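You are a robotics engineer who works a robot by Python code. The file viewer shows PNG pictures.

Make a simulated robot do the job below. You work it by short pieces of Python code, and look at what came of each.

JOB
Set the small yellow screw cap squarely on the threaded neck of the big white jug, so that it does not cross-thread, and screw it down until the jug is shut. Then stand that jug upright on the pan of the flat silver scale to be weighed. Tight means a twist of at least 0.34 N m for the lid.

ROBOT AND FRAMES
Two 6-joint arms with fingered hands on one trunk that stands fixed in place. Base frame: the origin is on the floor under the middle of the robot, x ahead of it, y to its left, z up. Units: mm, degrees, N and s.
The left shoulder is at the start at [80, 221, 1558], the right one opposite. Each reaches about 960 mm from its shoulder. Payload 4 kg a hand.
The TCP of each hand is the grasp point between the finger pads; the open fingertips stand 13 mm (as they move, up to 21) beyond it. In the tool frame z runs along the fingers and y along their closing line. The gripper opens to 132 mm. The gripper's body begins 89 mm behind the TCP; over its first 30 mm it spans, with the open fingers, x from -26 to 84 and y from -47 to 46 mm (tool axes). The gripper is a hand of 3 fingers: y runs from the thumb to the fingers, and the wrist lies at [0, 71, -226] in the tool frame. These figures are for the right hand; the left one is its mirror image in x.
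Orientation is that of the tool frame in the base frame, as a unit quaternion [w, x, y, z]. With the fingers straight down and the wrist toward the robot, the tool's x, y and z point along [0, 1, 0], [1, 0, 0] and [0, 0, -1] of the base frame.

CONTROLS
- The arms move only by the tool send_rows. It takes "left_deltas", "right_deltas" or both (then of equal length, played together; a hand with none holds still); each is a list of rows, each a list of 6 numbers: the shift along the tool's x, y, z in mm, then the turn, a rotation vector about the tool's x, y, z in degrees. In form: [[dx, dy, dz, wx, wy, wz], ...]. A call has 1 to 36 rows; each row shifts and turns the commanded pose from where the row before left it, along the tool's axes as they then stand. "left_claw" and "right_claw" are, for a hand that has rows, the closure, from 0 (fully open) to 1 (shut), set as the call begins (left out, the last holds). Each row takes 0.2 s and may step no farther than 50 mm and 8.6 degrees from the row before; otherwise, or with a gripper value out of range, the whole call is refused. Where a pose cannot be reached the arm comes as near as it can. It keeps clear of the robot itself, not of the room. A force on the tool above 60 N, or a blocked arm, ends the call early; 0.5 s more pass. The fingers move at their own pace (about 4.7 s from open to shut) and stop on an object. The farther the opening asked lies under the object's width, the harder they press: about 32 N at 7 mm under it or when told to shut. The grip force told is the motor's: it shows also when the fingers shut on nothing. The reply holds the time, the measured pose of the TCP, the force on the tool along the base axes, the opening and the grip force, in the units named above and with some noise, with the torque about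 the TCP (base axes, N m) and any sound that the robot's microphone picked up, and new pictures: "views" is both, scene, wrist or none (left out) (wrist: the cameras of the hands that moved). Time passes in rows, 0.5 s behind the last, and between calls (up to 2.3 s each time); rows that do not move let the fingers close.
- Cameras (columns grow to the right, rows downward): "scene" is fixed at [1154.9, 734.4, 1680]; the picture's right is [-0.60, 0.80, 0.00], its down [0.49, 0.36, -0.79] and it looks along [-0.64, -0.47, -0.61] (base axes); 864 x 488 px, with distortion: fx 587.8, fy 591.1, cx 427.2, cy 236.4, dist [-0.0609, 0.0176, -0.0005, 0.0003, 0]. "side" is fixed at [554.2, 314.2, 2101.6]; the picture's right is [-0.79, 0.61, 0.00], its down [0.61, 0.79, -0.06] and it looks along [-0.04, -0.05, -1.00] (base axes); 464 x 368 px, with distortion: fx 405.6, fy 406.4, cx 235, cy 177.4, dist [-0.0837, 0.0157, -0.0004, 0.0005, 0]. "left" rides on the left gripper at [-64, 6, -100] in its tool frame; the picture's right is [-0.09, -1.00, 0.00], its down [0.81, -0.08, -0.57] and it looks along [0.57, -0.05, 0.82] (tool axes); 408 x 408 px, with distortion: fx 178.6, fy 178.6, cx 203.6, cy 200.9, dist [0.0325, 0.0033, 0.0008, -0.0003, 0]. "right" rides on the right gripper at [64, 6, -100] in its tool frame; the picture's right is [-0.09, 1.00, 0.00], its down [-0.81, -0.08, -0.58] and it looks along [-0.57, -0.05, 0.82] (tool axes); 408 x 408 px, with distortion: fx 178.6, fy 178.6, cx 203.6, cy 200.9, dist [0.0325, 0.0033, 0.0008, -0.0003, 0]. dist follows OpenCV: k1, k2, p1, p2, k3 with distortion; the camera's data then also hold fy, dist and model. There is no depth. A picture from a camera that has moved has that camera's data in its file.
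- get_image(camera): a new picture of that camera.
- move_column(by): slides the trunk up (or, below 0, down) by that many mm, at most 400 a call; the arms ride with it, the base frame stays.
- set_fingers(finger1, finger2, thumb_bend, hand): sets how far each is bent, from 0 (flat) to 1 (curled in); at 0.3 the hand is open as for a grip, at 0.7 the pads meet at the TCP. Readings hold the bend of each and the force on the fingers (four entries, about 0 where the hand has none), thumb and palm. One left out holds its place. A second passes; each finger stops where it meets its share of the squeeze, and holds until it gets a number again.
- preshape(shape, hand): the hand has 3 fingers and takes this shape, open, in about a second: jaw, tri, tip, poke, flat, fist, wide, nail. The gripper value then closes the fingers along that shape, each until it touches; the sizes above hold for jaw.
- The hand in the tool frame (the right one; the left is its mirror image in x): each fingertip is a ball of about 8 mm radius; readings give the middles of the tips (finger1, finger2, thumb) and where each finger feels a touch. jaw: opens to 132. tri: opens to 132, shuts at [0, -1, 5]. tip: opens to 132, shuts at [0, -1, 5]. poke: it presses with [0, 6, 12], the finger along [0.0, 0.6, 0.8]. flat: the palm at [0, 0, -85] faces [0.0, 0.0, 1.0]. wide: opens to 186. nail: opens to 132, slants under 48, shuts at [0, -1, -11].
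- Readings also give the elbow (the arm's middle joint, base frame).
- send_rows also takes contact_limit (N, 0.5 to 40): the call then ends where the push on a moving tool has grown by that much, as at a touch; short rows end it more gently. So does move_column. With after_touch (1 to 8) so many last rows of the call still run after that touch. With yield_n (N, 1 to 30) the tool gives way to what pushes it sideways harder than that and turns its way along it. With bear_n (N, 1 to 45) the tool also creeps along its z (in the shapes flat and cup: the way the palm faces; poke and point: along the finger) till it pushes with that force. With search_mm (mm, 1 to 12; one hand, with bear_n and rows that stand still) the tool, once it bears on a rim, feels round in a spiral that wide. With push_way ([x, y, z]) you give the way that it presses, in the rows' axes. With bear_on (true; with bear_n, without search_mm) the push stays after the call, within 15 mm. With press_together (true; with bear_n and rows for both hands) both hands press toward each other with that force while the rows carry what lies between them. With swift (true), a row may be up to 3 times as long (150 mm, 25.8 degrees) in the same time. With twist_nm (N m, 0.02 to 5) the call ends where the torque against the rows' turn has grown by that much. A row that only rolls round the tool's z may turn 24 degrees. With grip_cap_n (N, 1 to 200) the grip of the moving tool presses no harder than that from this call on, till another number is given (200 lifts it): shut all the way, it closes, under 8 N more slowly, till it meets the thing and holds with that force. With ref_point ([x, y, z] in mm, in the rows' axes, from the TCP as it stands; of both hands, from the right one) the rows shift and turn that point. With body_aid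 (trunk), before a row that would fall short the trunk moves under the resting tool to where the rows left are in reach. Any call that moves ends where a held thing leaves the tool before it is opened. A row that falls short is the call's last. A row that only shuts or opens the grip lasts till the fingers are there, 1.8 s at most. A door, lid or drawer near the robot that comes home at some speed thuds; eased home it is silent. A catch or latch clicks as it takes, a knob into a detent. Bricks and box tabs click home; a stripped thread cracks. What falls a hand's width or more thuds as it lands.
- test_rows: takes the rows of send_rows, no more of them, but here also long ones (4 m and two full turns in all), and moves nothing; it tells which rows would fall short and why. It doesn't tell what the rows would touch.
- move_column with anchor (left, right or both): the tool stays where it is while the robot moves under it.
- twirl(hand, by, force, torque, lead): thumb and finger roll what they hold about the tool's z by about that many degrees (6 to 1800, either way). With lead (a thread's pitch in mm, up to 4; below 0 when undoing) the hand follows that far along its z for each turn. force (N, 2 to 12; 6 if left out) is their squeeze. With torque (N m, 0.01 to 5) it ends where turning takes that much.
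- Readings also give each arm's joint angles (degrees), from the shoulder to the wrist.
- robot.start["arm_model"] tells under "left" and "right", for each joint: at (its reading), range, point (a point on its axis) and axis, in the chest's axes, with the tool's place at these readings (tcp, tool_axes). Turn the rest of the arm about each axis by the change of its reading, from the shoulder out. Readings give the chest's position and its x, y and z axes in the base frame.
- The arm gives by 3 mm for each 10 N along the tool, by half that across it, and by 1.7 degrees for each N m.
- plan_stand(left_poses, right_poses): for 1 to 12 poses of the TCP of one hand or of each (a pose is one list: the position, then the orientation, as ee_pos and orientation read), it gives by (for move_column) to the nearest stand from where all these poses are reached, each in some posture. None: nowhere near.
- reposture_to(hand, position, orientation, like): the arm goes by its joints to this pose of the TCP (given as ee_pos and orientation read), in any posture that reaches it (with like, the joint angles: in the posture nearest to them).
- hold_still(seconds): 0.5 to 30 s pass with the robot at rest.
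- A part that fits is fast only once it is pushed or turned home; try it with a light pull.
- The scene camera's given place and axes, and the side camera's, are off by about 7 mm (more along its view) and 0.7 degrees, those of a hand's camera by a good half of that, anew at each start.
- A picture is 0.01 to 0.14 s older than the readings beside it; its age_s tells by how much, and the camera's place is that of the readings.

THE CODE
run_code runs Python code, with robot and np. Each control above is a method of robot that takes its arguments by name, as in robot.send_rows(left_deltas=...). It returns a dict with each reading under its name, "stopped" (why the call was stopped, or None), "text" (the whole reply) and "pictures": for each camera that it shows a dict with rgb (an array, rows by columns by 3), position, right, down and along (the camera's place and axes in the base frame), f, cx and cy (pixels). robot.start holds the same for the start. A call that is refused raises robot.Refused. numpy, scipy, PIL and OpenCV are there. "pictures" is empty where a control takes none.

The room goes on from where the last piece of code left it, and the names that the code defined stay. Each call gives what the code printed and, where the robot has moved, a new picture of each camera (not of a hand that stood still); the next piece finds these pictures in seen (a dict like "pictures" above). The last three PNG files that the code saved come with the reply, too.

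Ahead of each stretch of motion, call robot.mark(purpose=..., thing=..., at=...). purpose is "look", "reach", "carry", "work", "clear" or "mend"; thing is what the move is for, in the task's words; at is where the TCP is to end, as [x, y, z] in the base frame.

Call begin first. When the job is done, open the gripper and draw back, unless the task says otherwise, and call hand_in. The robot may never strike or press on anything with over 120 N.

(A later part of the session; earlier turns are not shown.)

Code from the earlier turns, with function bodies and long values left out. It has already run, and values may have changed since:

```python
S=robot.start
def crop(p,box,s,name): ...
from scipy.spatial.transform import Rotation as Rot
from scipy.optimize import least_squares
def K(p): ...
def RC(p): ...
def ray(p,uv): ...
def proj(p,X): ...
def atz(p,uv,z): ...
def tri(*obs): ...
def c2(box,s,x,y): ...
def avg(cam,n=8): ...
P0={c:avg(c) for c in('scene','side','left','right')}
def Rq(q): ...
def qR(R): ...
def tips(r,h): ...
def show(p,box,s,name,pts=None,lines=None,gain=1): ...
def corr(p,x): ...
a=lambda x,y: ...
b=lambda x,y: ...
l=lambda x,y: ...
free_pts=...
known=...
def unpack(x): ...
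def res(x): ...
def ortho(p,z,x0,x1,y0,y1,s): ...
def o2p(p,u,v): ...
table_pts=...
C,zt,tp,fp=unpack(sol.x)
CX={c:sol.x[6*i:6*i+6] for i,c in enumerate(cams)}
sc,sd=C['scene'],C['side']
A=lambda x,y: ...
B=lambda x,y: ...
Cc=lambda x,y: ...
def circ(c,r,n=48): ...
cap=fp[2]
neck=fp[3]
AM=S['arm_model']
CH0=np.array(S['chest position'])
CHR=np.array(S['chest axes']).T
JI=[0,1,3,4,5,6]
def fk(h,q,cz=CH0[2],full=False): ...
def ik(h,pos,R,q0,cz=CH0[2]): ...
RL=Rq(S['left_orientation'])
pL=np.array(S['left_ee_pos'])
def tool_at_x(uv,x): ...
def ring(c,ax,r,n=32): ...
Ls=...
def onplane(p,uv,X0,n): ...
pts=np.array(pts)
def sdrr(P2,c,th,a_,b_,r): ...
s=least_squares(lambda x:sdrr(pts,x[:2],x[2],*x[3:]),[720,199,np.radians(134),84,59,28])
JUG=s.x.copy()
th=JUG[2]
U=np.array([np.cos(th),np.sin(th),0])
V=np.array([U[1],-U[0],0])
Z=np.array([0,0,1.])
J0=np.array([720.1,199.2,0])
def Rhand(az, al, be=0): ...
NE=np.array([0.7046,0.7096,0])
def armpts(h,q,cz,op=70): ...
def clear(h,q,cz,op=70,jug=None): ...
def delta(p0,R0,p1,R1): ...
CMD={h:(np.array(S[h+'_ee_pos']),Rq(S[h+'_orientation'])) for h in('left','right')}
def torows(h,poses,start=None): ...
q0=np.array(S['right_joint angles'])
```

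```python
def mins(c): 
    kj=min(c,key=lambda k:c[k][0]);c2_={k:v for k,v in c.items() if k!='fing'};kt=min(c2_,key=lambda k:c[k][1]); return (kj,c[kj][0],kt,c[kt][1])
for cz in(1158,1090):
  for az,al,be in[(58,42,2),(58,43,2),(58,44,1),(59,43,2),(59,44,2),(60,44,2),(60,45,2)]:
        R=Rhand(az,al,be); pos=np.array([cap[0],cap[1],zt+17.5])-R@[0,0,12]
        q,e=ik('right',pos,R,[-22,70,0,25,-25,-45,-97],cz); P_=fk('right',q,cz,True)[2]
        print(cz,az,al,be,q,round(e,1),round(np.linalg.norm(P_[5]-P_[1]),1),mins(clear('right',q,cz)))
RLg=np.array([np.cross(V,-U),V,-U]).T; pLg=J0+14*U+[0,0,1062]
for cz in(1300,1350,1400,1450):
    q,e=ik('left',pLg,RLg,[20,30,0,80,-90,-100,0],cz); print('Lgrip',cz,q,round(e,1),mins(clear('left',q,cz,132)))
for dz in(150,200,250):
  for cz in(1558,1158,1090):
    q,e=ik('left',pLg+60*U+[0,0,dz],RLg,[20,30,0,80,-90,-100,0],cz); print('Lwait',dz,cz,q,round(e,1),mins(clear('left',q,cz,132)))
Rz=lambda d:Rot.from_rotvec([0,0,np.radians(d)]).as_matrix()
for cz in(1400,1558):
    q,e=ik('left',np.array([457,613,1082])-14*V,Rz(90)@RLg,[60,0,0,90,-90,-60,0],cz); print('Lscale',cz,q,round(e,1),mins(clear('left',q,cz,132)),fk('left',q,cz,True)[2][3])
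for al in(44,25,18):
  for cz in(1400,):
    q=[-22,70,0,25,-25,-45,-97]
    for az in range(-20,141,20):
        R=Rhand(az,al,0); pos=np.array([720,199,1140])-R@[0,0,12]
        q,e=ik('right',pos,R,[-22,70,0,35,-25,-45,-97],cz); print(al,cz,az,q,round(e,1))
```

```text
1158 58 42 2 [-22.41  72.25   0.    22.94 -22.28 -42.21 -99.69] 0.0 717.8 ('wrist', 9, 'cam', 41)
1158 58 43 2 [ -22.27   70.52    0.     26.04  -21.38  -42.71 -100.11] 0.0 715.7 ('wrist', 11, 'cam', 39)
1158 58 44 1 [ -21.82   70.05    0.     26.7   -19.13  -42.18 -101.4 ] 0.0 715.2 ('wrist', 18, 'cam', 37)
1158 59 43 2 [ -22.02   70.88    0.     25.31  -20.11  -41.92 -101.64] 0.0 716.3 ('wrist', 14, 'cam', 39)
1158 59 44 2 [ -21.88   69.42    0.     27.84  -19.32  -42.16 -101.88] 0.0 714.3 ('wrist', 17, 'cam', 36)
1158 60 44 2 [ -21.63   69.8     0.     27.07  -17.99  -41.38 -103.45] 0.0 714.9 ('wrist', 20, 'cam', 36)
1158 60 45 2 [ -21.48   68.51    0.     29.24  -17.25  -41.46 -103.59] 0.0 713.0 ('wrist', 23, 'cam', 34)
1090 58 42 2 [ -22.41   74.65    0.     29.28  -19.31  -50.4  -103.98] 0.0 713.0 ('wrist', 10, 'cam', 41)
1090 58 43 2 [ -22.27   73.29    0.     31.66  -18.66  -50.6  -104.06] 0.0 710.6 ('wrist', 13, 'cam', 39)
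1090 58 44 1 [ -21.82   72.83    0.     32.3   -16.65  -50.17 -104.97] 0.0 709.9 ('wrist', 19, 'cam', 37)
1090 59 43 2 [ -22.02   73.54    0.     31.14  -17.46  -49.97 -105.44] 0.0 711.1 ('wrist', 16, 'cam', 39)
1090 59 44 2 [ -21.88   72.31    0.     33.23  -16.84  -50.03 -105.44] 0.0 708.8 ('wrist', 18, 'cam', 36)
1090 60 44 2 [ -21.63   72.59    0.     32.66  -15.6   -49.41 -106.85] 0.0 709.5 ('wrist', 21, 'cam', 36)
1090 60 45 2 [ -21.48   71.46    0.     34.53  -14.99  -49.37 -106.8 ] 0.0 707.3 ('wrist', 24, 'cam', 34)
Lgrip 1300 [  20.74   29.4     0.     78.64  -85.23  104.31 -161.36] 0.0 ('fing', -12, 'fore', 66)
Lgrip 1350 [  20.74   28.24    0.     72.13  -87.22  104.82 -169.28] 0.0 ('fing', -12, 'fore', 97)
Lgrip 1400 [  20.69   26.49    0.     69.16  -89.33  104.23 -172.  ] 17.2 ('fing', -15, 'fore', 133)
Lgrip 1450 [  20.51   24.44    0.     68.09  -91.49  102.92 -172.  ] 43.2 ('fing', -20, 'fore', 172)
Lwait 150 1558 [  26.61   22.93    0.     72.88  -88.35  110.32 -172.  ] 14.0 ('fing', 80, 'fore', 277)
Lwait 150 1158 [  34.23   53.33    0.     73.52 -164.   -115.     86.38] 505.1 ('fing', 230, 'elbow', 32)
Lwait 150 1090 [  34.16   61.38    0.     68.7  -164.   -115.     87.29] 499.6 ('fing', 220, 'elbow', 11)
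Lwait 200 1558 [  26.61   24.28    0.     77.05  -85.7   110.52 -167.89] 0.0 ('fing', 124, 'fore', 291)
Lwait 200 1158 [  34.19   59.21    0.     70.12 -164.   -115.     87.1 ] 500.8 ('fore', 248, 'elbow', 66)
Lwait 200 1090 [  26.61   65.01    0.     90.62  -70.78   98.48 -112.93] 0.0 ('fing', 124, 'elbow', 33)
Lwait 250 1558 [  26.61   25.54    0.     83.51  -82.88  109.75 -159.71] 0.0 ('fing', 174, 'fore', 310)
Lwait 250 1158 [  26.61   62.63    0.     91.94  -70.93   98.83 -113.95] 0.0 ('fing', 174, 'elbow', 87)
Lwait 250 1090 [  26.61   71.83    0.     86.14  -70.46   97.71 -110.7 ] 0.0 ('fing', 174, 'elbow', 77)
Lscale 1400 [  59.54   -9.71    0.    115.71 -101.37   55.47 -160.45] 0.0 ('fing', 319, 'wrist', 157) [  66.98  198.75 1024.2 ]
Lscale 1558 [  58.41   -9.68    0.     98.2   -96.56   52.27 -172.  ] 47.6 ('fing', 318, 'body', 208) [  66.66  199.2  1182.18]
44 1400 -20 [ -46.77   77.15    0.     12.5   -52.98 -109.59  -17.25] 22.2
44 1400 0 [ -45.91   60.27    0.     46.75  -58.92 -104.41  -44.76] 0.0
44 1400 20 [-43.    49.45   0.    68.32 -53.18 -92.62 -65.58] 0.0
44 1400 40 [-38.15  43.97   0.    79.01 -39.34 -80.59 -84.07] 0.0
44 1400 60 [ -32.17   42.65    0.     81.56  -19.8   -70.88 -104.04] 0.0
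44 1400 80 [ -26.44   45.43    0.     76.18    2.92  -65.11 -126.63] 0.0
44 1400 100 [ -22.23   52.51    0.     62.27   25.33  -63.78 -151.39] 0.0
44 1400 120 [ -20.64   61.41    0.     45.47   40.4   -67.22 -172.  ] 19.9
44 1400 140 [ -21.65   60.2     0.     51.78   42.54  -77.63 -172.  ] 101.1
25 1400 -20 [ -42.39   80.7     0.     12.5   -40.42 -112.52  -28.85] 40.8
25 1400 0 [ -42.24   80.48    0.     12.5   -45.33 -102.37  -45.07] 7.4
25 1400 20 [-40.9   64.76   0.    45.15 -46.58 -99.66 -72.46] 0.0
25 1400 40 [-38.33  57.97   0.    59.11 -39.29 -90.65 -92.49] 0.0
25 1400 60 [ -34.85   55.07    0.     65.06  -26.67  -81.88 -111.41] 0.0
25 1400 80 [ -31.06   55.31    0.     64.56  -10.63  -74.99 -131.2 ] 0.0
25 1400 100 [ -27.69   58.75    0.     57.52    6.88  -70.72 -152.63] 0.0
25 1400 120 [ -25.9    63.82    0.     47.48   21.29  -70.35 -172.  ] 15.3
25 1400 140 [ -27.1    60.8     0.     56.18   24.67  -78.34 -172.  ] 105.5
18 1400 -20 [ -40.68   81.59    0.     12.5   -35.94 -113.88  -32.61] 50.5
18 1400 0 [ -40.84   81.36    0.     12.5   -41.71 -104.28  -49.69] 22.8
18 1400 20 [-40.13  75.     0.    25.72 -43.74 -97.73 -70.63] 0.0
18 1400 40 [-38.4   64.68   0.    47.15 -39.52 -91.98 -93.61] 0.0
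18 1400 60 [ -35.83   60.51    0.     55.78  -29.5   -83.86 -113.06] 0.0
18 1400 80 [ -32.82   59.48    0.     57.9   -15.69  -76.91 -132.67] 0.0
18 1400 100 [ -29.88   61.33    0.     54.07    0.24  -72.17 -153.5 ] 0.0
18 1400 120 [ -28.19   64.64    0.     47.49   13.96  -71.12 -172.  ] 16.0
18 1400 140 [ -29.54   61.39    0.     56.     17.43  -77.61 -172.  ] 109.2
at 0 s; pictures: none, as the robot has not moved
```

```python
from scipy.spatial.transform import Slerp
def ease(n):
    t=np.linspace(0,1,n+1)[1:]; return 0.5*t+0.5*(3*t**2-2*t**3)
def maxstep(rows):
    r=np.array(rows); return round(np.linalg.norm(r[:,:3],axis=1).max(),1),round(np.linalg.norm(r[:,3:],axis=1).max(),1)
def jpath(h,q0,p1,R1,seed,cz,n,start=None):
    p0,R0=start or CMD[h]; qa,e0=ik(h,p0,R0,q0,cz); qb,e=ik(h,p1,R1,seed,cz); print(h,'from',qa,round(e0,1),'to',qb,round(e,1))
    return [fk(h,qa+(qb-qa)*s,cz) for s in ease(n)[:-1]]+[(np.array(p1),R1)]
def line(p0,R0,p1,R1,n,via=None):
    sl=Slerp([0,1],Rot.from_matrix([R0,R1])); out=[]
    for s in ease(n):
        s=min(s,1)
        p=p0+(p1-p0)*s if via is None else (1-s)**2*p0+2*s*(1-s)*np.array(via)+s*s*p1
        out.append((p,sl(s).as_matrix()))
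    return out
def check(h,poses,q,cz,op=70,every=1):
    for i,(p,R) in enumerate(poses):
        q,e=ik(h,p,R,q,cz)
        if i%every==0 or i==len(poses)-1:
            c=clear(h,q,cz,op); print(i,p.round(),q.round(),round(e,1),mins(c),'fing',c['fing'][1])
    return q
RRg=Rhand(59,43,2)
pRs=np.array([805,-5,1005.]); pLw=pLg+40*U+[0,0,225]
n=25
PR=line(*CMD['right'],pRs,RRg,n); PL=jpath('left',S['left_joint angles'],pLw,RLg,[25,25,0,80,95,-105,15],1558.5,n)
qr=check('right',PR,S['right_joint angles'],1558.5,100,3); ql=check('left',PL,S['left_joint angles'],1558.5,132,3)
rr,rl=torows('right',PR),torows('left',PL); print(maxstep(rr),maxstep(rl))
print(robot.test_rows(left_deltas=rl,right_deltas=rr)['text'])
for cz in(1450,1350,1250,1158,1090):
    qr=check('right',PR[-1:],qr,cz,80); ql=check('left',PL[-1:],ql,cz,132)
```

```text
left from [  17.79   38.76    0.     36.61  -12.33 -113.6   -18.85] 0.0 to [  24.61   25.87    0.     78.69   94.93 -108.32   15.35] 0.0
0 [ 604. -216.  945.] [  -1.   40.    0.   35.   -2. -114.   -2.] 0.0 ('cam', 268, 'cam', 264) fing 221
3 [ 623. -196.  950.] [  -5.   38.    0.   41.   -9. -112.  -11.] 0.0 ('wrist', 251, 'cam', 258) fing 192
6 [ 648. -170.  958.] [  -9.   35.    0.   47.  -18. -106.  -23.] 0.0 ('wrist', 213, 'body', 251) fing 160
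9 [ 677. -140.  967.] [-13.  33.   0.  52. -26. -97. -36.] 0.0 ('wrist', 187, 'body', 235) fing 134
12 [ 707. -108.  976.] [-15.  30.   0.  56. -32. -83. -48.] 0.0 ('fing', 152, 'body', 220) fing 116
15 [738. -76. 985.] [-16.  30.   0.  56. -34. -65. -61.] 0.0 ('fing', 119, 'body', 207) fing 105
18 [765. -47. 993.] [-15.  31.   0.  52. -33. -47. -74.] 0.0 ('fing', 92, 'body', 196) fing 99
21 [ 789.  -22. 1000.] [-13.  35.   0.  44. -28. -31. -89.] 0.0 ('fing', 75, 'cam', 184) fing 98
24 [ 805.   -5. 1005.] [ -12.   41.    0.   32.  -17.  -17. -106.] 0.0 ('fing', 66, 'cam', 170) fing 98
0 [572. 394. 942.] [  18.   38.    0.   38.  -10. -113.  -18.] 0.0 ('cam', 88, 'body', 140) fing 41
3 [594. 369. 949.] [  19.   37.    0.   41.   -0. -113.  -15.] 0.0 ('cam', 68, 'body', 144) fing 41
6 [624. 339. 969.] [  19.   36.    0.   47.   13. -112.  -11.] 0.0 ('cam', 45, 'body', 155) fing 55
9 [ 656.  308. 1005.] [  20.   34.    0.   52.   28. -112.   -6.] 0.0 ('cam', 27, 'body', 179) fing 88
12 [ 683.  280. 1058.] [  21.   32.    0.   59.   44. -111.   -1.] 0.0 ('fing', -1, 'body', 215) fing 142
15 [ 698.  258. 1122.] [  22.   30.    0.   65.   60. -110.    4.] 0.0 ('fing', -22, 'body', 259) fing 212
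18 [ 701.  245. 1188.] [  23.   28.    0.   71.   74. -109.    9.] 0.0 ('fing', 49, 'fore', 299) fing 286
21 [ 693.  239. 1246.] [  24.   27.    0.   75.   86. -109.   13.] 0.0 ('fing', 112, 'fore', 301) fing 347
24 [ 681.  237. 1287.] [  25.   26.    0.   79.   95. -108.   15.] 0.0 ('fing', 147, 'fore', 303) fing 383
(np.float64(15.2), np.float64(7.5)) (np.float64(23.2), np.float64(5.1))
every row is in reach
left fingertips at the last pose, as now bent (base frame): [[736.0, 284.0, 1301.0], [736.0, 285.0, 1277.0], [632.0, 179.0, 1288.0]]
right fingertips at the last pose, as now bent (base frame): [[739.0, 30.0, 992.0], [748.0, 45.0, 1008.0], [869.0, -43.0, 1005.0]]
0 [ 805.   -5. 1005.] [ -12.   36.    0.   61.   -8.  -40. -116.] 0.0 ('fing', 73, 'cam', 170) fing 98
0 [ 681.  237. 1287.] [  25.   31.    0.   90.  100. -106.   32.] 0.0 ('fing', 147, 'elbow', 236) fing 383
0 [ 805.   -5. 1005.] [ -12.   38.    0.   74.   -6.  -55. -119.] 0.0 ('fing', 73, 'cam', 170) fing 98
0 [ 681.  237. 1287.] [  25.   39.    0.   95.  103. -104.   45.] 0.0 ('fing', 147, 'elbow', 160) fing 383
0 [ 805.   -5. 1005.] [ -12.   44.    0.   80.   -6.  -67. -120.] 0.0 ('fing', 73, 'cam', 170) fing 98
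0 [ 681.  237. 1287.] [  25.   49.    0.   95.  106. -101.   56.] 0.0 ('fing', 147, 'elbow', 102) fing 383
0 [ 805.   -5. 1005.] [ -12.   52.    0.   82.   -5.  -77. -121.] 0.0 ('fing', 73, 'cam', 170) fing 98
0 [ 681.  237. 1287.] [ 25.  60.   0.  92. 107. -99.  63.] 0.0 ('fing', 147, 'elbow', 71) fing 383
0 [ 805.   -5. 1005.] [ -12.   59.    0.   80.   -5.  -83. -122.] 0.0 ('fing', 73, 'cam', 170) fing 98
0 [ 681.  237. 1287.] [ 25.  69.   0.  87. 107. -98.  67.] 0.0 ('fing', 147, 'elbow', 58) fing 383
at 0 s; pictures: scene, side
```

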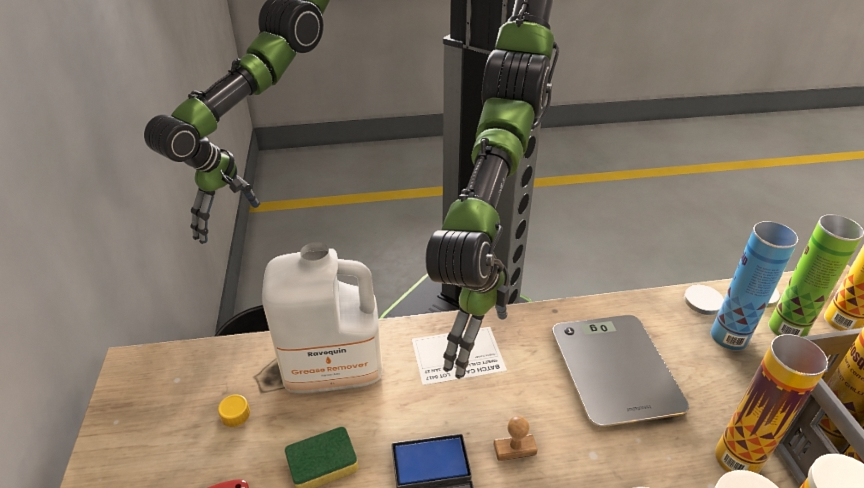

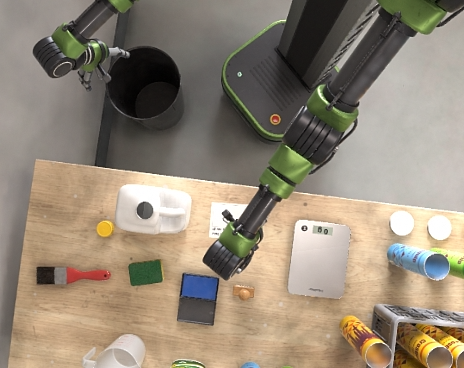

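```python
RLw=Rot.from_rotvec(V*np.radians(35)).as_matrix()@RLg; print(RLw[:,2])
pLw=J0+105*U+[0,0,1165]
PL=line(*CMD['left'],pLw,RLw,n,via=[610,330,1030])
ql=check('left',PL,S['left_joint angles'],1558.5,132,2)
rl=torows('left',PL); print(maxstep(rl))
print(robot.test_rows(left_deltas=rl,right_deltas=rr)['text'])
for cz in(1450,1350,1250,1158,1090): ql=check('left',PL[-1:],ql,cz,132)
```

```text
[ 0.59 -0.57 -0.57]
0 [569. 397. 945.] [  18.   38.    0.   38.  -11. -115.  -19.] 0.0 ('cam', 91, 'body', 144) fing 45
2 [574. 389. 956.] [  19.   40.    0.   37.   -7. -115.  -18.] 5.5 ('cam', 85, 'body', 150) fing 51
4 [580. 379. 969.] [  20.   42.    0.   35.   -2. -115.  -16.] 13.2 ('cam', 76, 'body', 157) fing 58
6 [587. 368. 986.] [  20.   44.    0.   32.    4. -115.  -15.] 21.7 ('cam', 68, 'body', 167) fing 69
8 [ 594.  355. 1004.] [  21.   46.    0.   30.   10. -115.  -14.] 30.6 ('cam', 59, 'body', 179) fing 84
10 [ 602.  343. 1025.] [  22.   48.    0.   27.   17. -115.  -12.] 39.8 ('cam', 53, 'body', 192) fing 101
12 [ 610.  330. 1047.] [  23.   50.    0.   25.   24. -115.  -10.] 49.1 ('cam', 55, 'body', 205) fing 121
14 [ 618.  317. 1070.] [  24.   51.    0.   23.   31. -115.   -9.] 58.4 ('fing', 60, 'body', 219) fing 138
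16 [ 625.  306. 1093.] [  23.   30.    0.   63.   45. -115.    8.] 63.3 ('fing', 24, 'body', 221) fing 147
18 [ 631.  295. 1115.] [  23.   26.    0.   72.   54. -115.   16.] 55.7 ('fing', 16, 'body', 248) fing 183
20 [ 637.  286. 1135.] [  24.   24.    0.   77.   60. -115.   22.] 44.7 ('fing', 14, 'body', 273) fing 216
22 [ 642.  278. 1152.] [  24.   24.    0.   80.   65. -115.   26.] 33.0 ('fing', 18, 'body', 293) fing 239
24 [ 645.  273. 1165.] [  25.   24.    0.   82.   68. -115.   28.] 22.9 ('fing', 32, 'fore', 298) fing 254
(np.float64(13.5), np.float64(3.5))
left hand would fall short: row 2, 3, 4, 5, 6, 7, 8, 9, 10, 11, 12, 13, 14, 15, 16, 17, 18, 19, 20, 21, 22, 23, 24, 25 (row 2: joint 5 at its end (1 is at the shoulder); short by 6.0 mm and 1.0 degrees; no clear posture reaches the last pose from here; it does with the tool turned by [6.0, -6.0, 12.0] degrees about the base axes; with body_aid the robot looks for a place from which the rows are in reach)
left fingertips at the last pose, as now bent (base frame): [[704.0, 317.0, 1174.0], [695.0, 326.0, 1154.0], [595.0, 216.0, 1164.0]]
right fingertips at the last pose, as now bent (base frame): [[739.0, 30.0, 992.0], [748.0, 45.0, 1008.0], [869.0, -43.0, 1005.0]]
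0 [ 645.  273. 1165.] [  24.   26.    0.   95.   77. -115.   46.] 46.2 ('fing', 26, 'fore', 229) fing 252
0 [ 645.  273. 1165.] [  24.   33.    0.  101.   85. -115.   62.] 57.0 ('fing', 25, 'elbow', 150) fing 254
0 [ 645.  273. 1165.] [  25.   44.    0.  102.   94. -115.   76.] 57.7 ('fing', 28, 'elbow', 83) fing 257
0 [ 645.  273. 1165.] [  26.   56.    0.   99.  100. -115.   86.] 52.2 ('fing', 31, 'elbow', 45) fing 258
0 [ 645.  273. 1165.] [  26.   65.    0.   94.  103. -115.   91.] 47.3 ('fing', 31, 'elbow', 33) fing 258
at 0 s; pictures: scene, side
```

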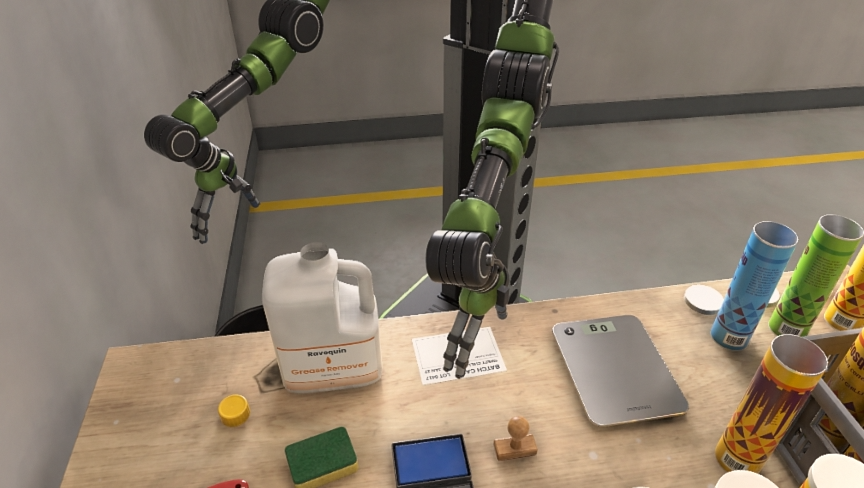

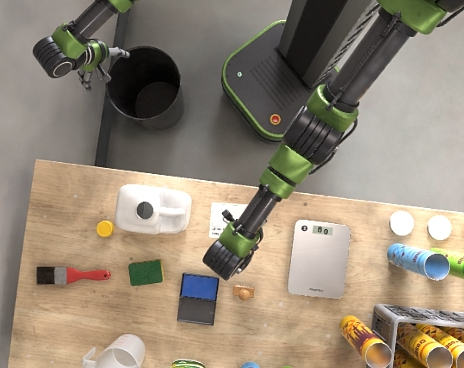

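```python
RLw=Rz(15)@Rot.from_rotvec(V*np.radians(20)).as_matrix()@RLg
pLw=J0+110*U+30*V+[0,0,1195]
qa,_=ik('left',*CMD['left'],S['left_joint angles'],1558.5); qb,e=ik('left',pLw,RLw,[25,25,0,80,85,-105,20],1558.5); print(qb,e)
PL=[]
for s in ease(n)[:-1]:
    w=np.full(7,s); w[[0,1,3]]=1-(1-s)**1.7; PL.append(fk('left',qa+(qb-qa)*w,1558.5))
PL.append((pLw,RLw))
ql=check('left',PL,S['left_joint angles'],1558.5,132,2)
rl=torows('left',PL); print(maxstep(rl))
print(robot.test_rows(left_deltas=rl,right_deltas=rr)['text'])
for cz in(1450,1350,1250,1158,1090): ql=check('left',PL[-1:],ql,cz,132)
```

```text
[  29.26   18.65    0.     87.16   77.83 -103.78   26.12] 2.6762251782412536e-13
0 [572. 398. 942.] [  18.   38.    0.   39.  -10. -113.  -18.] 0.0 ('cam', 91, 'body', 140) fing 40
2 [584. 395. 946.] [  19.   36.    0.   43.   -5. -113.  -15.] 0.0 ('cam', 86, 'body', 142) fing 38
4 [600. 390. 955.] [  21.   34.    0.   49.    1. -112.  -12.] 0.0 ('cam', 80, 'body', 146) fing 40
6 [615. 384. 969.] [  22.   31.    0.   55.    9. -111.   -8.] 0.0 ('cam', 74, 'body', 155) fing 49
8 [630. 376. 989.] [  23.   29.    0.   61.   17. -110.   -4.] 0.0 ('cam', 70, 'body', 168) fing 65
10 [ 643.  367. 1015.] [  25.   26.    0.   67.   26. -109.    0.] 0.0 ('cam', 69, 'body', 186) fing 89
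12 [ 653.  357. 1044.] [  26.   24.    0.   73.   35. -108.    5.] 0.0 ('fing', 62, 'body', 207) fing 119
14 [ 659.  346. 1076.] [  27.   22.    0.   78.   44. -107.    9.] 0.0 ('fing', 41, 'body', 230) fing 153
16 [ 663.  334. 1107.] [  28.   21.    0.   81.   53. -107.   13.] 0.0 ('fing', 23, 'body', 253) fing 189
18 [ 664.  323. 1136.] [  29.   20.    0.   84.   60. -106.   17.] 0.0 ('fing', 9, 'body', 275) fing 225
20 [ 664.  312. 1161.] [  29.   19.    0.   86.   68. -105.   21.] 0.0 ('fing', 20, 'fore', 288) fing 256
22 [ 663.  304. 1181.] [  29.   19.    0.   87.   73. -104.   24.] 0.0 ('fing', 45, 'fore', 288) fing 281
24 [ 662.  298. 1195.] [  29.   19.    0.   87.   78. -104.   26.] 0.0 ('fing', 65, 'fore', 288) fing 290
(np.float64(17.1), np.float64(4.8))
every row is in reach
left fingertips at the last pose, as now bent (base frame): [[706.0, 356.0, 1206.0], [699.0, 360.0, 1184.0], [629.0, 229.0, 1195.0]]
right fingertips at the last pose, as now bent (base frame): [[739.0, 30.0, 992.0], [748.0, 45.0, 1008.0], [869.0, -43.0, 1005.0]]
0 [ 662.  298. 1195.] [  29.   24.    0.   98.   82. -107.   43.] 0.0 ('fing', 65, 'fore', 223) fing 290
0 [ 662.  298. 1195.] [  29.   32.    0.  104.   87. -108.   57.] 0.0 ('fing', 65, 'elbow', 146) fing 290
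0 [ 662.  298. 1195.] [  29.   43.    0.  105.   91. -108.   70.] 0.0 ('fing', 65, 'elbow', 79) fing 290
0 [ 662.  298. 1195.] [  29.   55.    0.  103.   94. -108.   79.] 0.0 ('fing', 65, 'elbow', 40) fing 290
0 [ 662.  298. 1195.] [  29.   64.    0.   98.   95. -108.   85.] 0.0 ('fing', 65, 'elbow', 26) fing 290
at 0 s; pictures: scene, side
```

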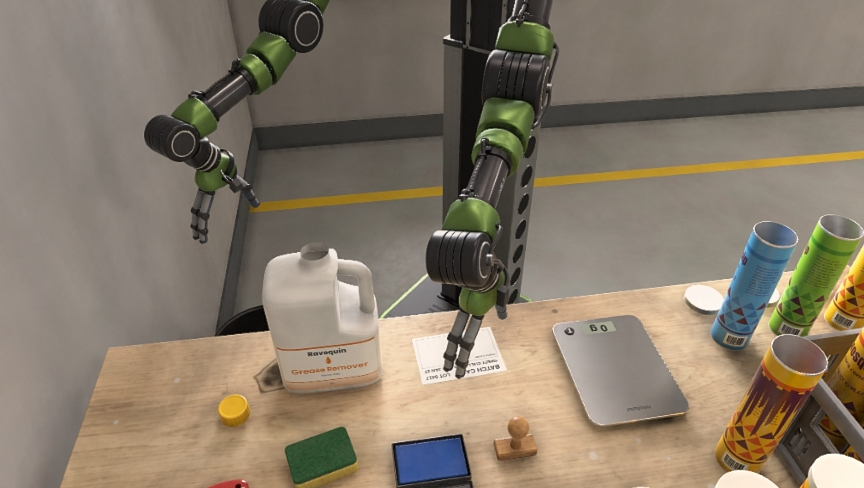

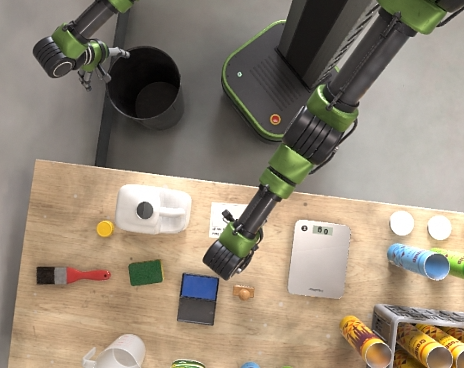

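```python
pLw=J0+110*U+30*V+[0,0,1232]
qb,e=ik('left',pLw,RLw,qb,1558.5)
PL=[]
for s in ease(n)[:-1]:
    w=np.full(7,s); w[[0,1,3]]=1-(1-s)**1.7; PL.append(fk('left',qa+(qb-qa)*w,1558.5))
PL.append((pLw,RLw))
ql=check('left',PL,S['left_joint angles'],1558.5,132,4)
for cz in(1350,1158,1090): ql=check('left',PL[-1:],ql,cz,132)
LAST=S
def rep(r,hs=('left','right')):
    global LAST; LAST=r
    print('t',r['t'],'stopped:',r['stopped'],'chest',r['chest position'], {k:v for k,v in r.items() if k not in S and k!='pictures'})
    for h in hs:
        p=np.array(r[h+'_ee_pos']);R=Rq(r[h+'_orientation'])
        print(' ',h,p,'err',p-CMD[h][0],np.degrees(Rot.from_matrix(R@CMD[h][1].T).as_rotvec()),'F',r[h+'_ft_force'],'M',r[h+'_moment'],'open',r[h+'_opening'],'grip',r[h+'_finger_force'],r[h+'_finger forces'],'\n    tips',r[h+'_fingertips'],'q',r[h+'_joint angles'])
def go(left=None,right=None,**kw):
    d={}
    if left is not None: d['left_deltas']=torows('left',left)
    if right is not None: d['right_deltas']=torows('right',right)
    r=robot.send_rows(**d,**kw)
    for h,ps in(('left',left),('right',right)):
        if ps is not None:
            CMD[h]=(np.array(ps[-1][0]),ps[-1][1]) if not r['stopped'] else (np.array(r[h+'_ee_pos']),Rq(r[h+'_orientation']))
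    rep(r); return r
t=robot.test_rows(left_deltas=torows('left',PL),right_deltas=rr)['text']; print(t)
if t.startswith('every row'):
    robot.mark(purpose='reach',thing='small yellow screw cap',at=[float(v) for v in pRs])
    r=go(PL,PR,right_claw=0.42)
    if not r['stopped']:
        r=robot.move_column(by=-400,anchor='both'); rep(r); print(r['text'])
```

```text
0 [573. 399. 943.] [  18.   38.    0.   39.  -10. -113.  -18.] 0.0 ('cam', 91, 'body', 141) fing 41
4 [607. 393. 963.] [  21.   34.    0.   50.    2. -112.  -11.] 0.0 ('cam', 77, 'body', 154) fing 48
8 [ 643.  383. 1008.] [  23.   29.    0.   64.   18. -111.   -2.] 0.0 ('cam', 66, 'body', 185) fing 82
12 [ 666.  365. 1074.] [  26.   25.    0.   76.   36. -109.    8.] 0.0 ('fing', 56, 'body', 234) fing 146
16 [ 672.  340. 1142.] [  28.   22.    0.   85.   54. -107.   18.] 0.0 ('fing', 18, 'body', 287) fing 224
20 [ 668.  315. 1198.] [  29.   20.    0.   90.   69. -106.   26.] 0.0 ('fing', 56, 'fore', 301) fing 293
24 [ 662.  298. 1232.] [  29.   20.    0.   92.   79. -105.   32.] 0.0 ('fing', 102, 'fore', 302) fing 327
0 [ 662.  298. 1232.] [  29.   36.    0.  105.   88. -108.   62.] 0.0 ('fing', 102, 'elbow', 153) fing 327
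0 [ 662.  298. 1232.] [  29.   60.    0.  100.   94. -108.   82.] 0.0 ('fing', 102, 'elbow', 68) fing 327
0 [ 662.  298. 1232.] [  29.   69.    0.   95.   96. -107.   86.] 0.0 ('fing', 102, 'elbow', 59) fing 327
every row is in reach
left fingertips at the last pose, as now bent (base frame): [[706.0, 356.0, 1243.0], [699.0, 360.0, 1221.0], [629.0, 229.0, 1232.0]]
right fingertips at the last pose, as now bent (base frame): [[739.0, 30.0, 992.0], [748.0, 45.0, 1008.0], [869.0, -43.0, 1005.0]]
t 6.3 stopped: None chest [4.4, 1.0, 1557.8] {"left joints allow a turn about the tool's z of": [210.0, -130.0], "right joints allow a turn about the tool's z of": [40.0, -10.0]}
  left [ 663.1  296.6 1233.3] err [ 0.72 -0.93  1.3 ] [ 0.18 -0.09 -0.23] F [-0.6, -0.5, -0.4] M [0.0, 0.03, 0.01] open 132.0 grip 0.1 [0.1, 0.0, 0.0, 0.1, 0.0, 0.1] 
    tips [[-11.8, 74.3, 5.4], [11.9, 75.0, 4.2], [-0.3, -74.8, 4.4]] q [29.2, 19.4, 0.0, 93.1, 79.3, -105.0, 32.5]
  right [ 803.6   -5.1 1006.3] err [-1.4 -0.1  1.3] [ 0.03 -0.03  0.2 ] F [-0.5, 0.0, -0.3] M [0.01, 0.02, 0.02] open 77.1 grip 0.0 [0.0, 0.1, 0.1, 0.1, 0.0, 0.0] 
    tips [[11.9, 46.1, 6.3], [-12.2, 46.4, 6.2], [-0.2, -46.3, 3.8]] q [-12.2, 39.0, 0.0, 36.9, -15.1, -19.5, -108.1]
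t 12.6 stopped: None chest [4.5, 1.5, 1160.0] {}
  left [ 663.3  294.9 1234.8] err [ 0.92 -2.63  2.8 ] [ 0.18 -0.09 -0.23] F [0.1, -0.3, 0.6] M [0.03, 0.06, -0.01] open 132.0 grip 0.1 [0.1, 0.0, 0.0, 0.0, 0.0, 0.0] 
    tips [[-11.8, 74.3, 5.4], [11.9, 75.0, 4.2], [-0.3, -74.8, 4.4]] q [29.2, 59.6, 0.0, 101.4, 94.6, -107.8, 83.2]
  right [ 802.1   -4.9 1008.6] err [-2.9  0.1  3.6] [ 0.03 -0.03  0.2 ] F [0.2, -0.2, -0.6] M [-0.01, 0.04, 0.0] open 77.1 grip 0.0 [0.1, 0.0, 0.0, 0.0, 0.2, 0.0] 
    tips [[11.9, 46.1, 6.3], [-12.2, 46.4, 6.2], [-0.2, -46.3, 3.8]] q [-12.2, 51.8, 0.0, 83.3, -5.1, -78.0, -121.3]
t: 12.6
left_ee_pos: [663.3, 294.9, 1234.8]
left_orientation: [0.555, 0.21, 0.792, -0.145]
left_ft_force: [0.1, -0.3, 0.6]
left_moment: [0.03, 0.06, -0.01]
left_opening: 132.0
left_finger_force: 0.1
left_shape: jaw
left_bend: [0.3, 0.3, 0.3]
left_finger forces: [0.1, 0.0, 0.0, 0.0, 0.0, 0.0]
left_fingertips: [[-11.8, 74.3, 5.4], [11.9, 75.0, 4.2], [-0.3, -74.8, 4.4]]
left_joint angles: [29.2, 59.6, 0.0, 101.4, 94.6, -107.8, 83.2]
left_elbow: [379.5, 389.7, 1002.1]
right_ee_pos: [802.1, -4.9, 1008.6]
right_orientation: [0.327, -0.454, 0.812, 0.167]
right_ft_force: [0.2, -0.2, -0.6]
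right_moment: [-0.01, 0.04, 0.0]
right_opening: 77.1
right_finger_force: 0.0
right_shape: jaw
right_bend: [0.47, 0.47, 0.47]
right_finger forces: [0.1, 0.0, 0.0, 0.0, 0.2, 0.0]
right_fingertips: [[11.9, 46.1, 6.3], [-12.2, 46.4, 6.2], [-0.2, -46.3, 3.8]]
right_joint angles: [-12.2, 51.8, 0.0, 83.3, -5.1, -78.0, -121.3]
right_elbow: [389.1, -155.4, 957.3]
trunk travel left (down, up): [-411.0, 429.0]
chest position: [4.5, 1.5, 1160.0]
chest axes: [[1.0, 0.0, -0.0038], [0.0, 1.0, -0.0012], [0.0038, 0.0012, 1.0]]
at 13 s; pictures: scene, right, left, side
```

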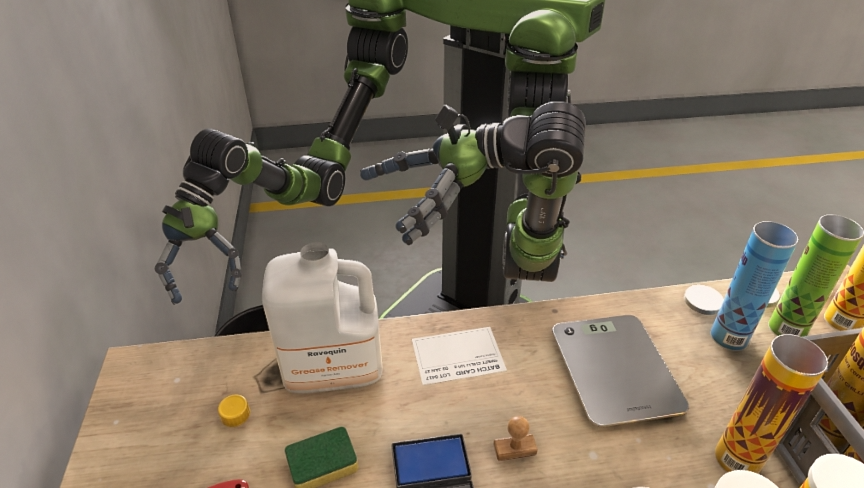

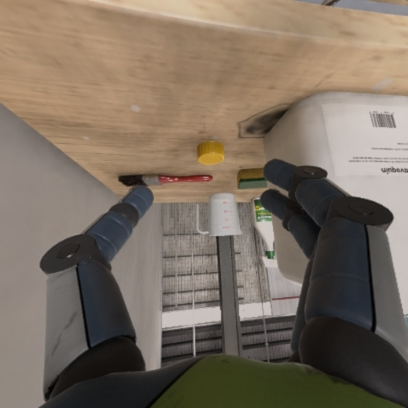

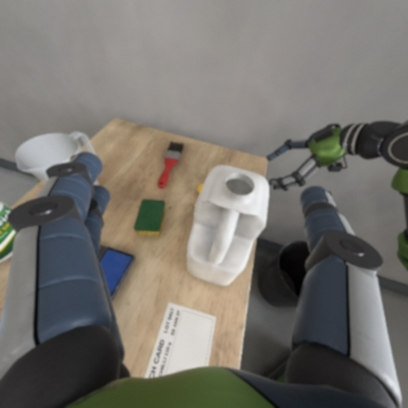

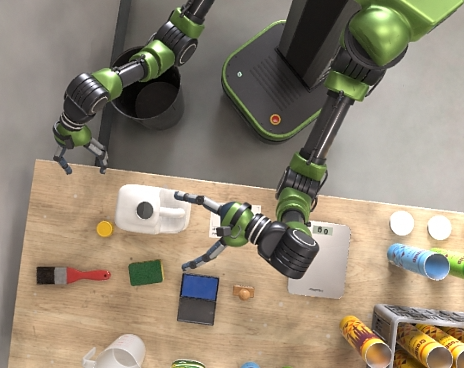

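```python
S1=LAST; P1={c:avg(c,6) for c in('scene','side','left','right')}
T1=np.vstack([tips(S1,'left'),tips(S1,'right')])
capL=[circ(cap,23.5),circ([cap[0],cap[1],zt],23.5)]
def jugring(z,jug=None,n=10):
    jug=JUG if jug is None else jug
    c=jug[:2];t_,a_,b_,r_=jug[2:];u=np.array([np.cos(t_),np.sin(t_)]);v=np.array([u[1],-u[0]]);o=[]
    for k,(su,sv) in enumerate([(1,1),(-1,1),(-1,-1),(1,-1)]):
        for t in np.linspace(k*np.pi/2,(k+1)*np.pi/2,n): o.append(np.r_[c+u*(su*(a_-r_)+r_*np.cos(t))+v*(sv*(b_-r_)+r_*np.sin(t)),z])
    return np.array(o+[o[0]])
TP=np.c_[tp,np.full(len(tp),zt)]
show(P1['right'],(100,80,320,240),5,'a.png',np.vstack([T1[3:],TP[-2:]]),capL)
show(corr(P1['left'],CX['left']),(130,110,370,350),5,'b.png',np.vstack([T1,TP]),[circ(neck,20),jugring(1085)])
show(corr(P1['scene'],CX['scene']),(140,160,290,320),7,'c.png',T1)
```

```text
at 13 s; pictures: a.png, b.png, c.png
```

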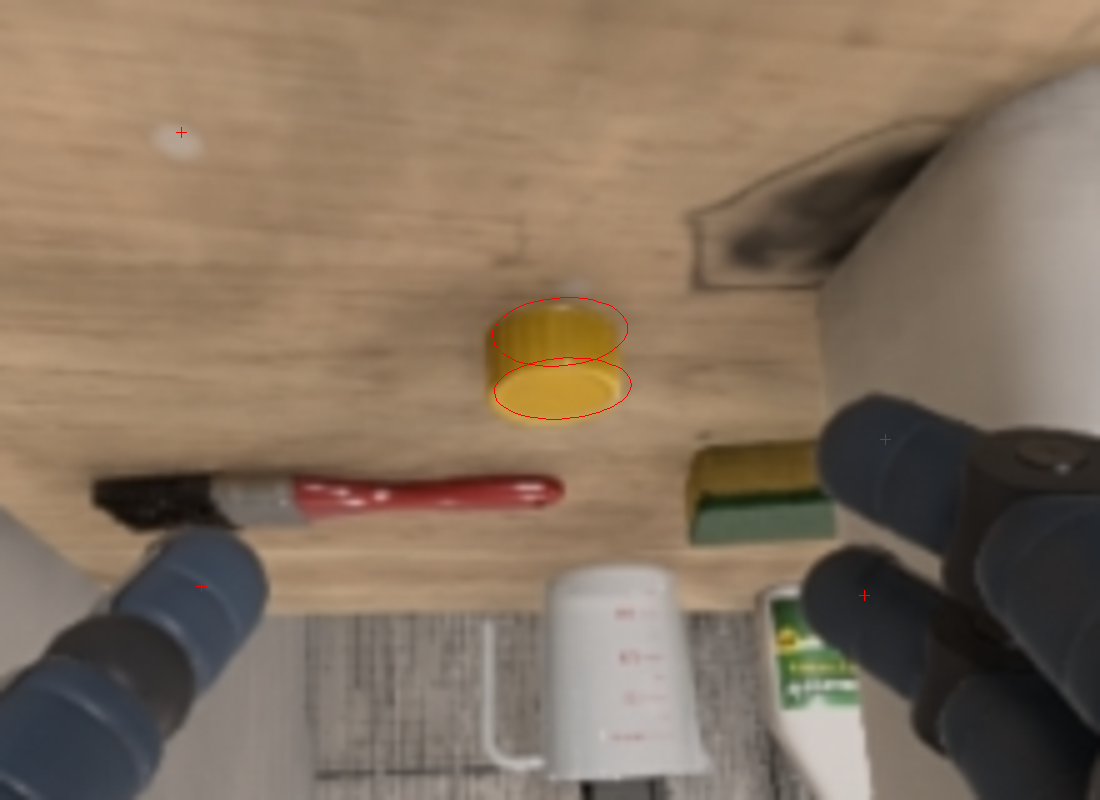

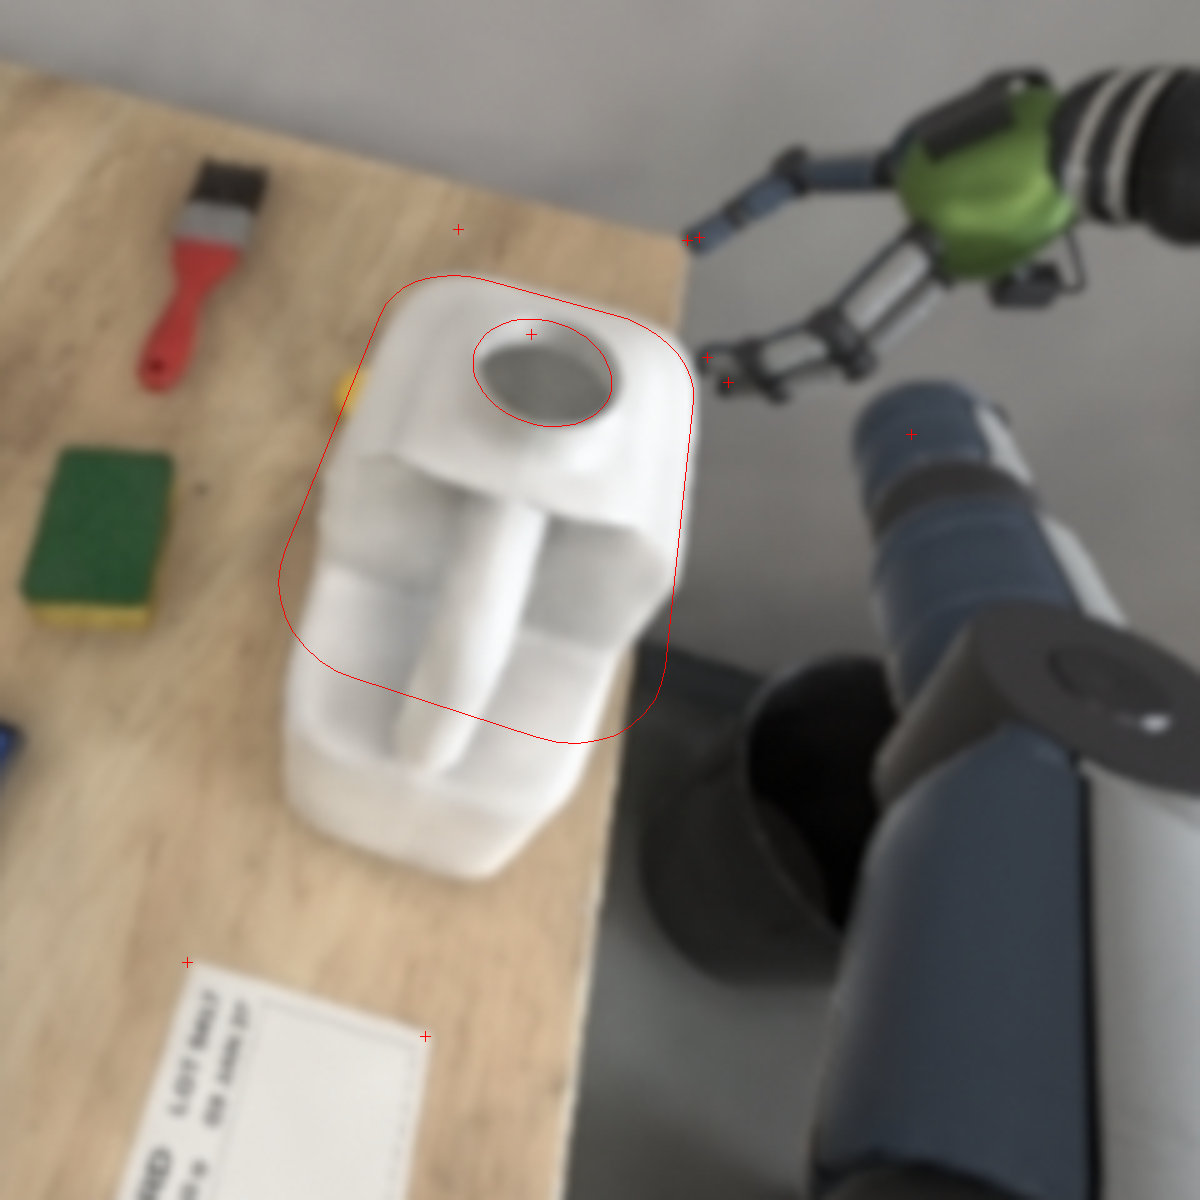

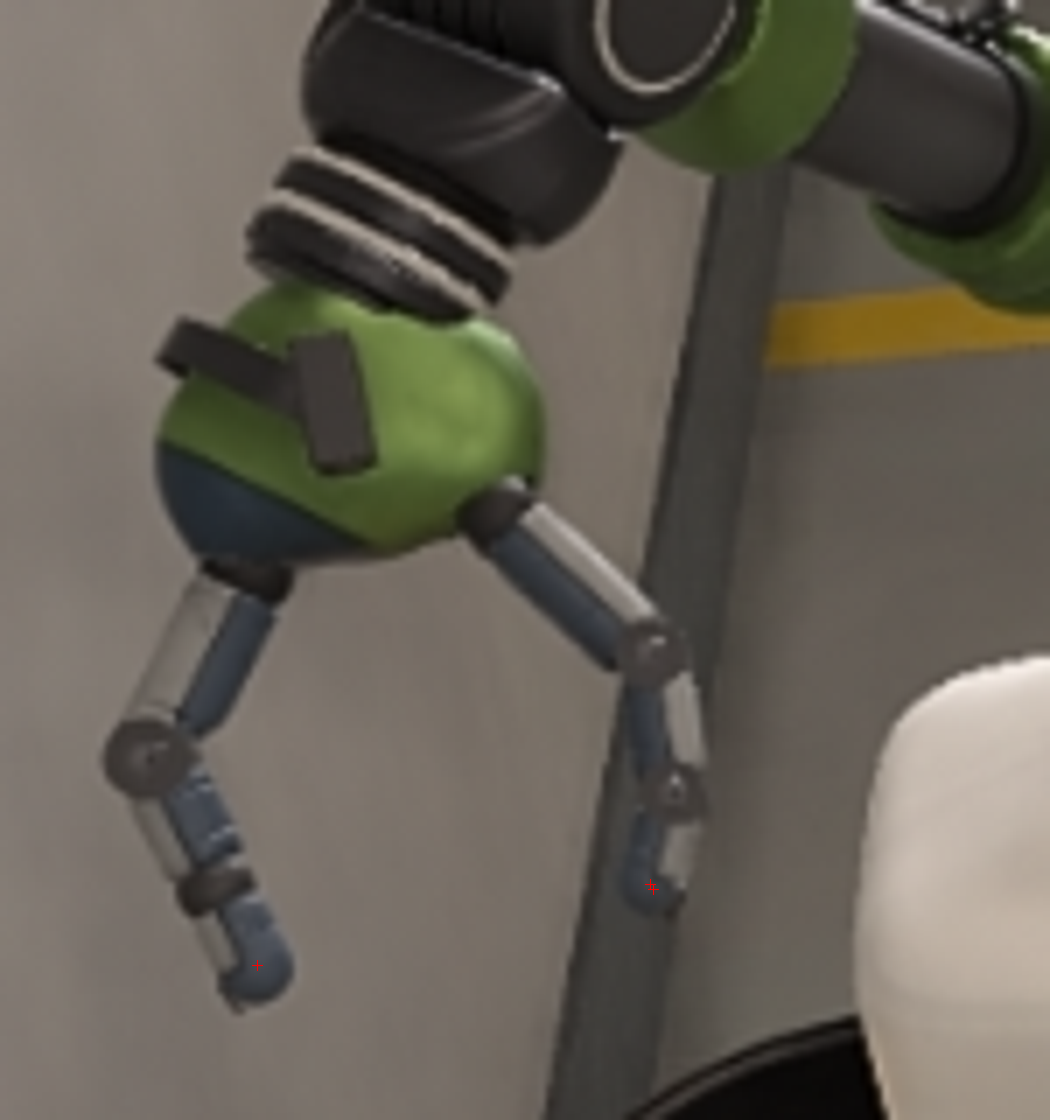

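```python
VIEWS={'scene':('scene',P0['scene']),'side':('side',P0['side']),'left':('left',P0['left']),'left1':('left',P1['left']),'right1':('right',P1['right'])}
r1=lambda x,y:c2((100,80),5,x,y); l1=lambda x,y:c2((130,110),5,x,y)
table_pts[0]['left1']=l1(193,960); table_pts[3]['left1']=l1(432,1032); table_pts[8]['left1']=l1(692,241); table_pts[9]['right1']=r1(178,142)
table_pts+=[{'scene':A(25,1032),'right1':r1(687,216)},{'scene':A(77,1138),'right1':r1(697,288)},
 {'side':o2p(sd,744,215),'right1':r1(704,436),'left1':l1(201,488)},{'side':B(37,522),'right1':r1(572,288)}]
free_pts[2]={'scene':Cc(390,369),'side':free_pts[2]['side'],'right1':r1(556,395)}
free_pts[3]={'scene':A(453,149),'side':B(440,443),'left1':l1(548,372)}
known+=[('right1',r1(877,451),T1[3]),('right1',r1(853,598),T1[4]),('right1',r1(212,587),T1[5]),('left1',l1(698,240),T1[5]),
 ('scene',c2((140,160),7,256,965),T1[5]),('scene',c2((140,160),7,655,884),T1[4]),('left1',l1(918,443),T1[2])]
cams=['scene','side','left','right']
def BA():
    global CX,zt,tp,fp,cap,neck,sc,sd
    nt=len(table_pts)
    def un(x): 
        cx={c:x[6*i:6*i+6] for i,c in enumerate(cams)}
        return cx,x[24],x[25:25+2*nt].reshape(-1,2),x[25+2*nt:].reshape(-1,3)
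    def res(x):
        cx,z,t_,f_=un(x); Cv={k:corr(p,cx[c]) for k,(c,p) in VIEWS.items()}; r=[]
        for c in cams:
            k=1 if c in('scene','side') else .55
            r+=list(cx[c][:3]/(np.array([5,5,8])*k))+list(cx[c][3:]/(.5*k))
        sg=lambda v:.4 if v in('scene','side') else .7
        for o,X in zip(table_pts,t_):
            for v,uv in o.items(): r+=list((proj(Cv[v],[X[0],X[1],z])[0]-uv)/sg(v))
        for o,X in zip(free_pts,f_):
            for v,uv in o.items(): r+=list((proj(Cv[v],X)[0]-uv)/sg(v))
        for v,uv,X in known: r+=list((proj(Cv[v],X)[0]-uv)/(sg(v)*1.8))
        return np.array(r)
    x0=np.r_[np.zeros(24),880,np.ravel([atz(VIEWS[list(o)[0]][1],list(o.values())[0],880)[:2] for o in table_pts]),np.ravel([tri(*[(VIEWS[c][1],uv) for c,uv in o.items()])[0] for o in free_pts])]
    s=least_squares(res,x0,loss='soft_l1',f_scale=2); CX,zt,tp,fp=un(s.x); cap,neck=fp[2],fp[3]
    sc,sd=corr(P0['scene'],CX['scene']),corr(P0['side'],CX['side'])
    print(CX,'\nzt',zt,'\n',fp,'\nrms',np.sqrt(np.mean(s.fun**2)),'max',np.abs(s.fun).max())
BA()
def armpts(h,q,cz,op=70):
    p,R,P_,ax=fk(h,q,cz,True); sx=1 if h=='right' else -1; o={}
    seg=lambda a_,b_,r,n=8:np.c_[np.linspace(a_,b_,n),np.full(n,r)]
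    rg=lambda c,ax_,r:np.c_[ring(c,ax_,r,16),np.zeros(17)]
    o['upper']=seg(P_[1],P_[3],45); o['elbow']=np.vstack([rg(P_[3]+s*45*ax[3],ax[3],52) for s in(-1,1)])
    o['fore']=np.vstack([seg(P_[3],P_[4],47),seg(P_[4],P_[5],40,12)])
    o['wrist']=np.vstack([rg(P_[5]+s*38*ax[5],ax[5],38) for s in(-1,1)]+[seg(P_[5],p+R@[0,-5,-135],36)])
    w=lambda v:p+R@np.array(v,float)
    o['body']=np.vstack([seg(w([0,-20,-110]),w([0,20,-110]),30,3)])
    o['cam']=seg(w([30*sx,6,-115]),w([70*sx,6,-108]),18,4)
    t=op/2+8; k=60
    o['fing']=np.vstack([np.vstack([seg(w([x,s*28,-90]),w([x,s*k,-48]),11,4),seg(w([x,s*k,-48]),w([x,s*t,5]),8.5,6)]) for x,s in[(12,1),(-12,1),(0,-1)]])
    return o
print('fk vs meas',fk('right',S1['right_joint angles'],1160)[0],S1['right_ee_pos'])
for cz in(1160,1090):
  for az,al,be in[(58,44,0),(59,43,0),(59,44,0),(60,44,0),(60,45,0),(59,46,0)]:
        R=Rhand(az,al,be); pos=np.array([cap[0],cap[1],zt+17])-R@[0,0,6]
        q,e=ik('right',pos,R,[-22,70,0,25,-25,-45,-97],cz); P_=fk('right',q,cz,True)[2]; c=clear('right',q,cz,77)
        print(cz,az,al,be,q,round(e,1),round(np.linalg.norm(P_[5]-P_[1]),1),c['wrist'],c['fing'])
```

```text
{'scene': array([ 0.57, -1.12, -1.34, -0.51, -0.3 ,  0.36]), 'side': array([ 0.9 , -2.58,  6.62,  0.42,  0.69,  0.22]), 'left': array([ 0.59,  0.06,  1.41, -0.07,  0.08,  0.24]), 'right': array([-0.36, -0.14, -3.32,  0.22,  0.22, -0.01])} 
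zt 880.9018838293932 
 [[ 423.49  500.6   900.74]
 [ 676.33  536.93  939.55]
 [ 889.6   141.43  901.61]
 [ 719.96  198.53 1135.66]] 
rms 0.46631554211875414 max 1.6585615970712069
fk vs meas [ 799.36   -6.3  1011.11] [802.1, -4.9, 1008.6]
1160 58 44 0 [-21.61  75.47   0.    14.48 -20.13 -35.89 -99.3 ] 0.0 720.9 (18, 82) (13, 0)
1160 59 43 0 [ -21.52   76.62    0.     12.5   -19.49  -35.33 -100.84] 2.2 721.0 (19, 84) (13, 1)
1160 59 44 0 [ -21.37   76.41    0.     12.5   -19.01  -34.46 -100.68] 0.5 721.0 (21, 82) (14, 0)
1160 60 44 0 [ -21.14   76.41    0.     12.5   -17.37  -34.02 -102.7 ] 1.2 721.0 (24, 82) (14, 0)
1160 60 45 0 [ -20.98   74.26    0.     16.52  -15.99  -35.12 -103.61] 0.0 720.5 (27, 80) (15, 0)
1160 59 46 0 [ -21.08   70.99    0.     22.83  -16.04  -37.59 -102.84] 0.0 717.9 (27, 78) (14, 0)
1090 58 44 0 [ -21.61   75.07    0.     26.99  -15.9   -47.41 -104.93] 0.0 715.0 (20, 82) (13, 0)
1090 59 43 0 [ -21.51   77.3     0.     22.8   -15.49  -45.97 -106.07] 0.0 717.9 (20, 84) (14, 1)
1090 59 44 0 [ -21.37   75.5     0.     26.1   -14.67  -46.65 -106.36] 0.0 715.7 (23, 82) (14, 0)
1090 60 44 0 [ -21.13   75.99    0.     25.06  -13.43  -45.82 -107.81] 0.0 716.4 (26, 82) (14, 0)
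1090 60 45 0 [ -20.98   74.46    0.     27.79  -12.68  -46.22 -107.96] 0.0 714.3 (29, 80) (15, 0)
1090 59 46 0 [ -21.08   72.74    0.     30.89  -13.3   -47.08 -106.52] 0.0 711.4 (28, 78) (14, 0)
at 13 s; pictures: none, as the robot has not moved
```

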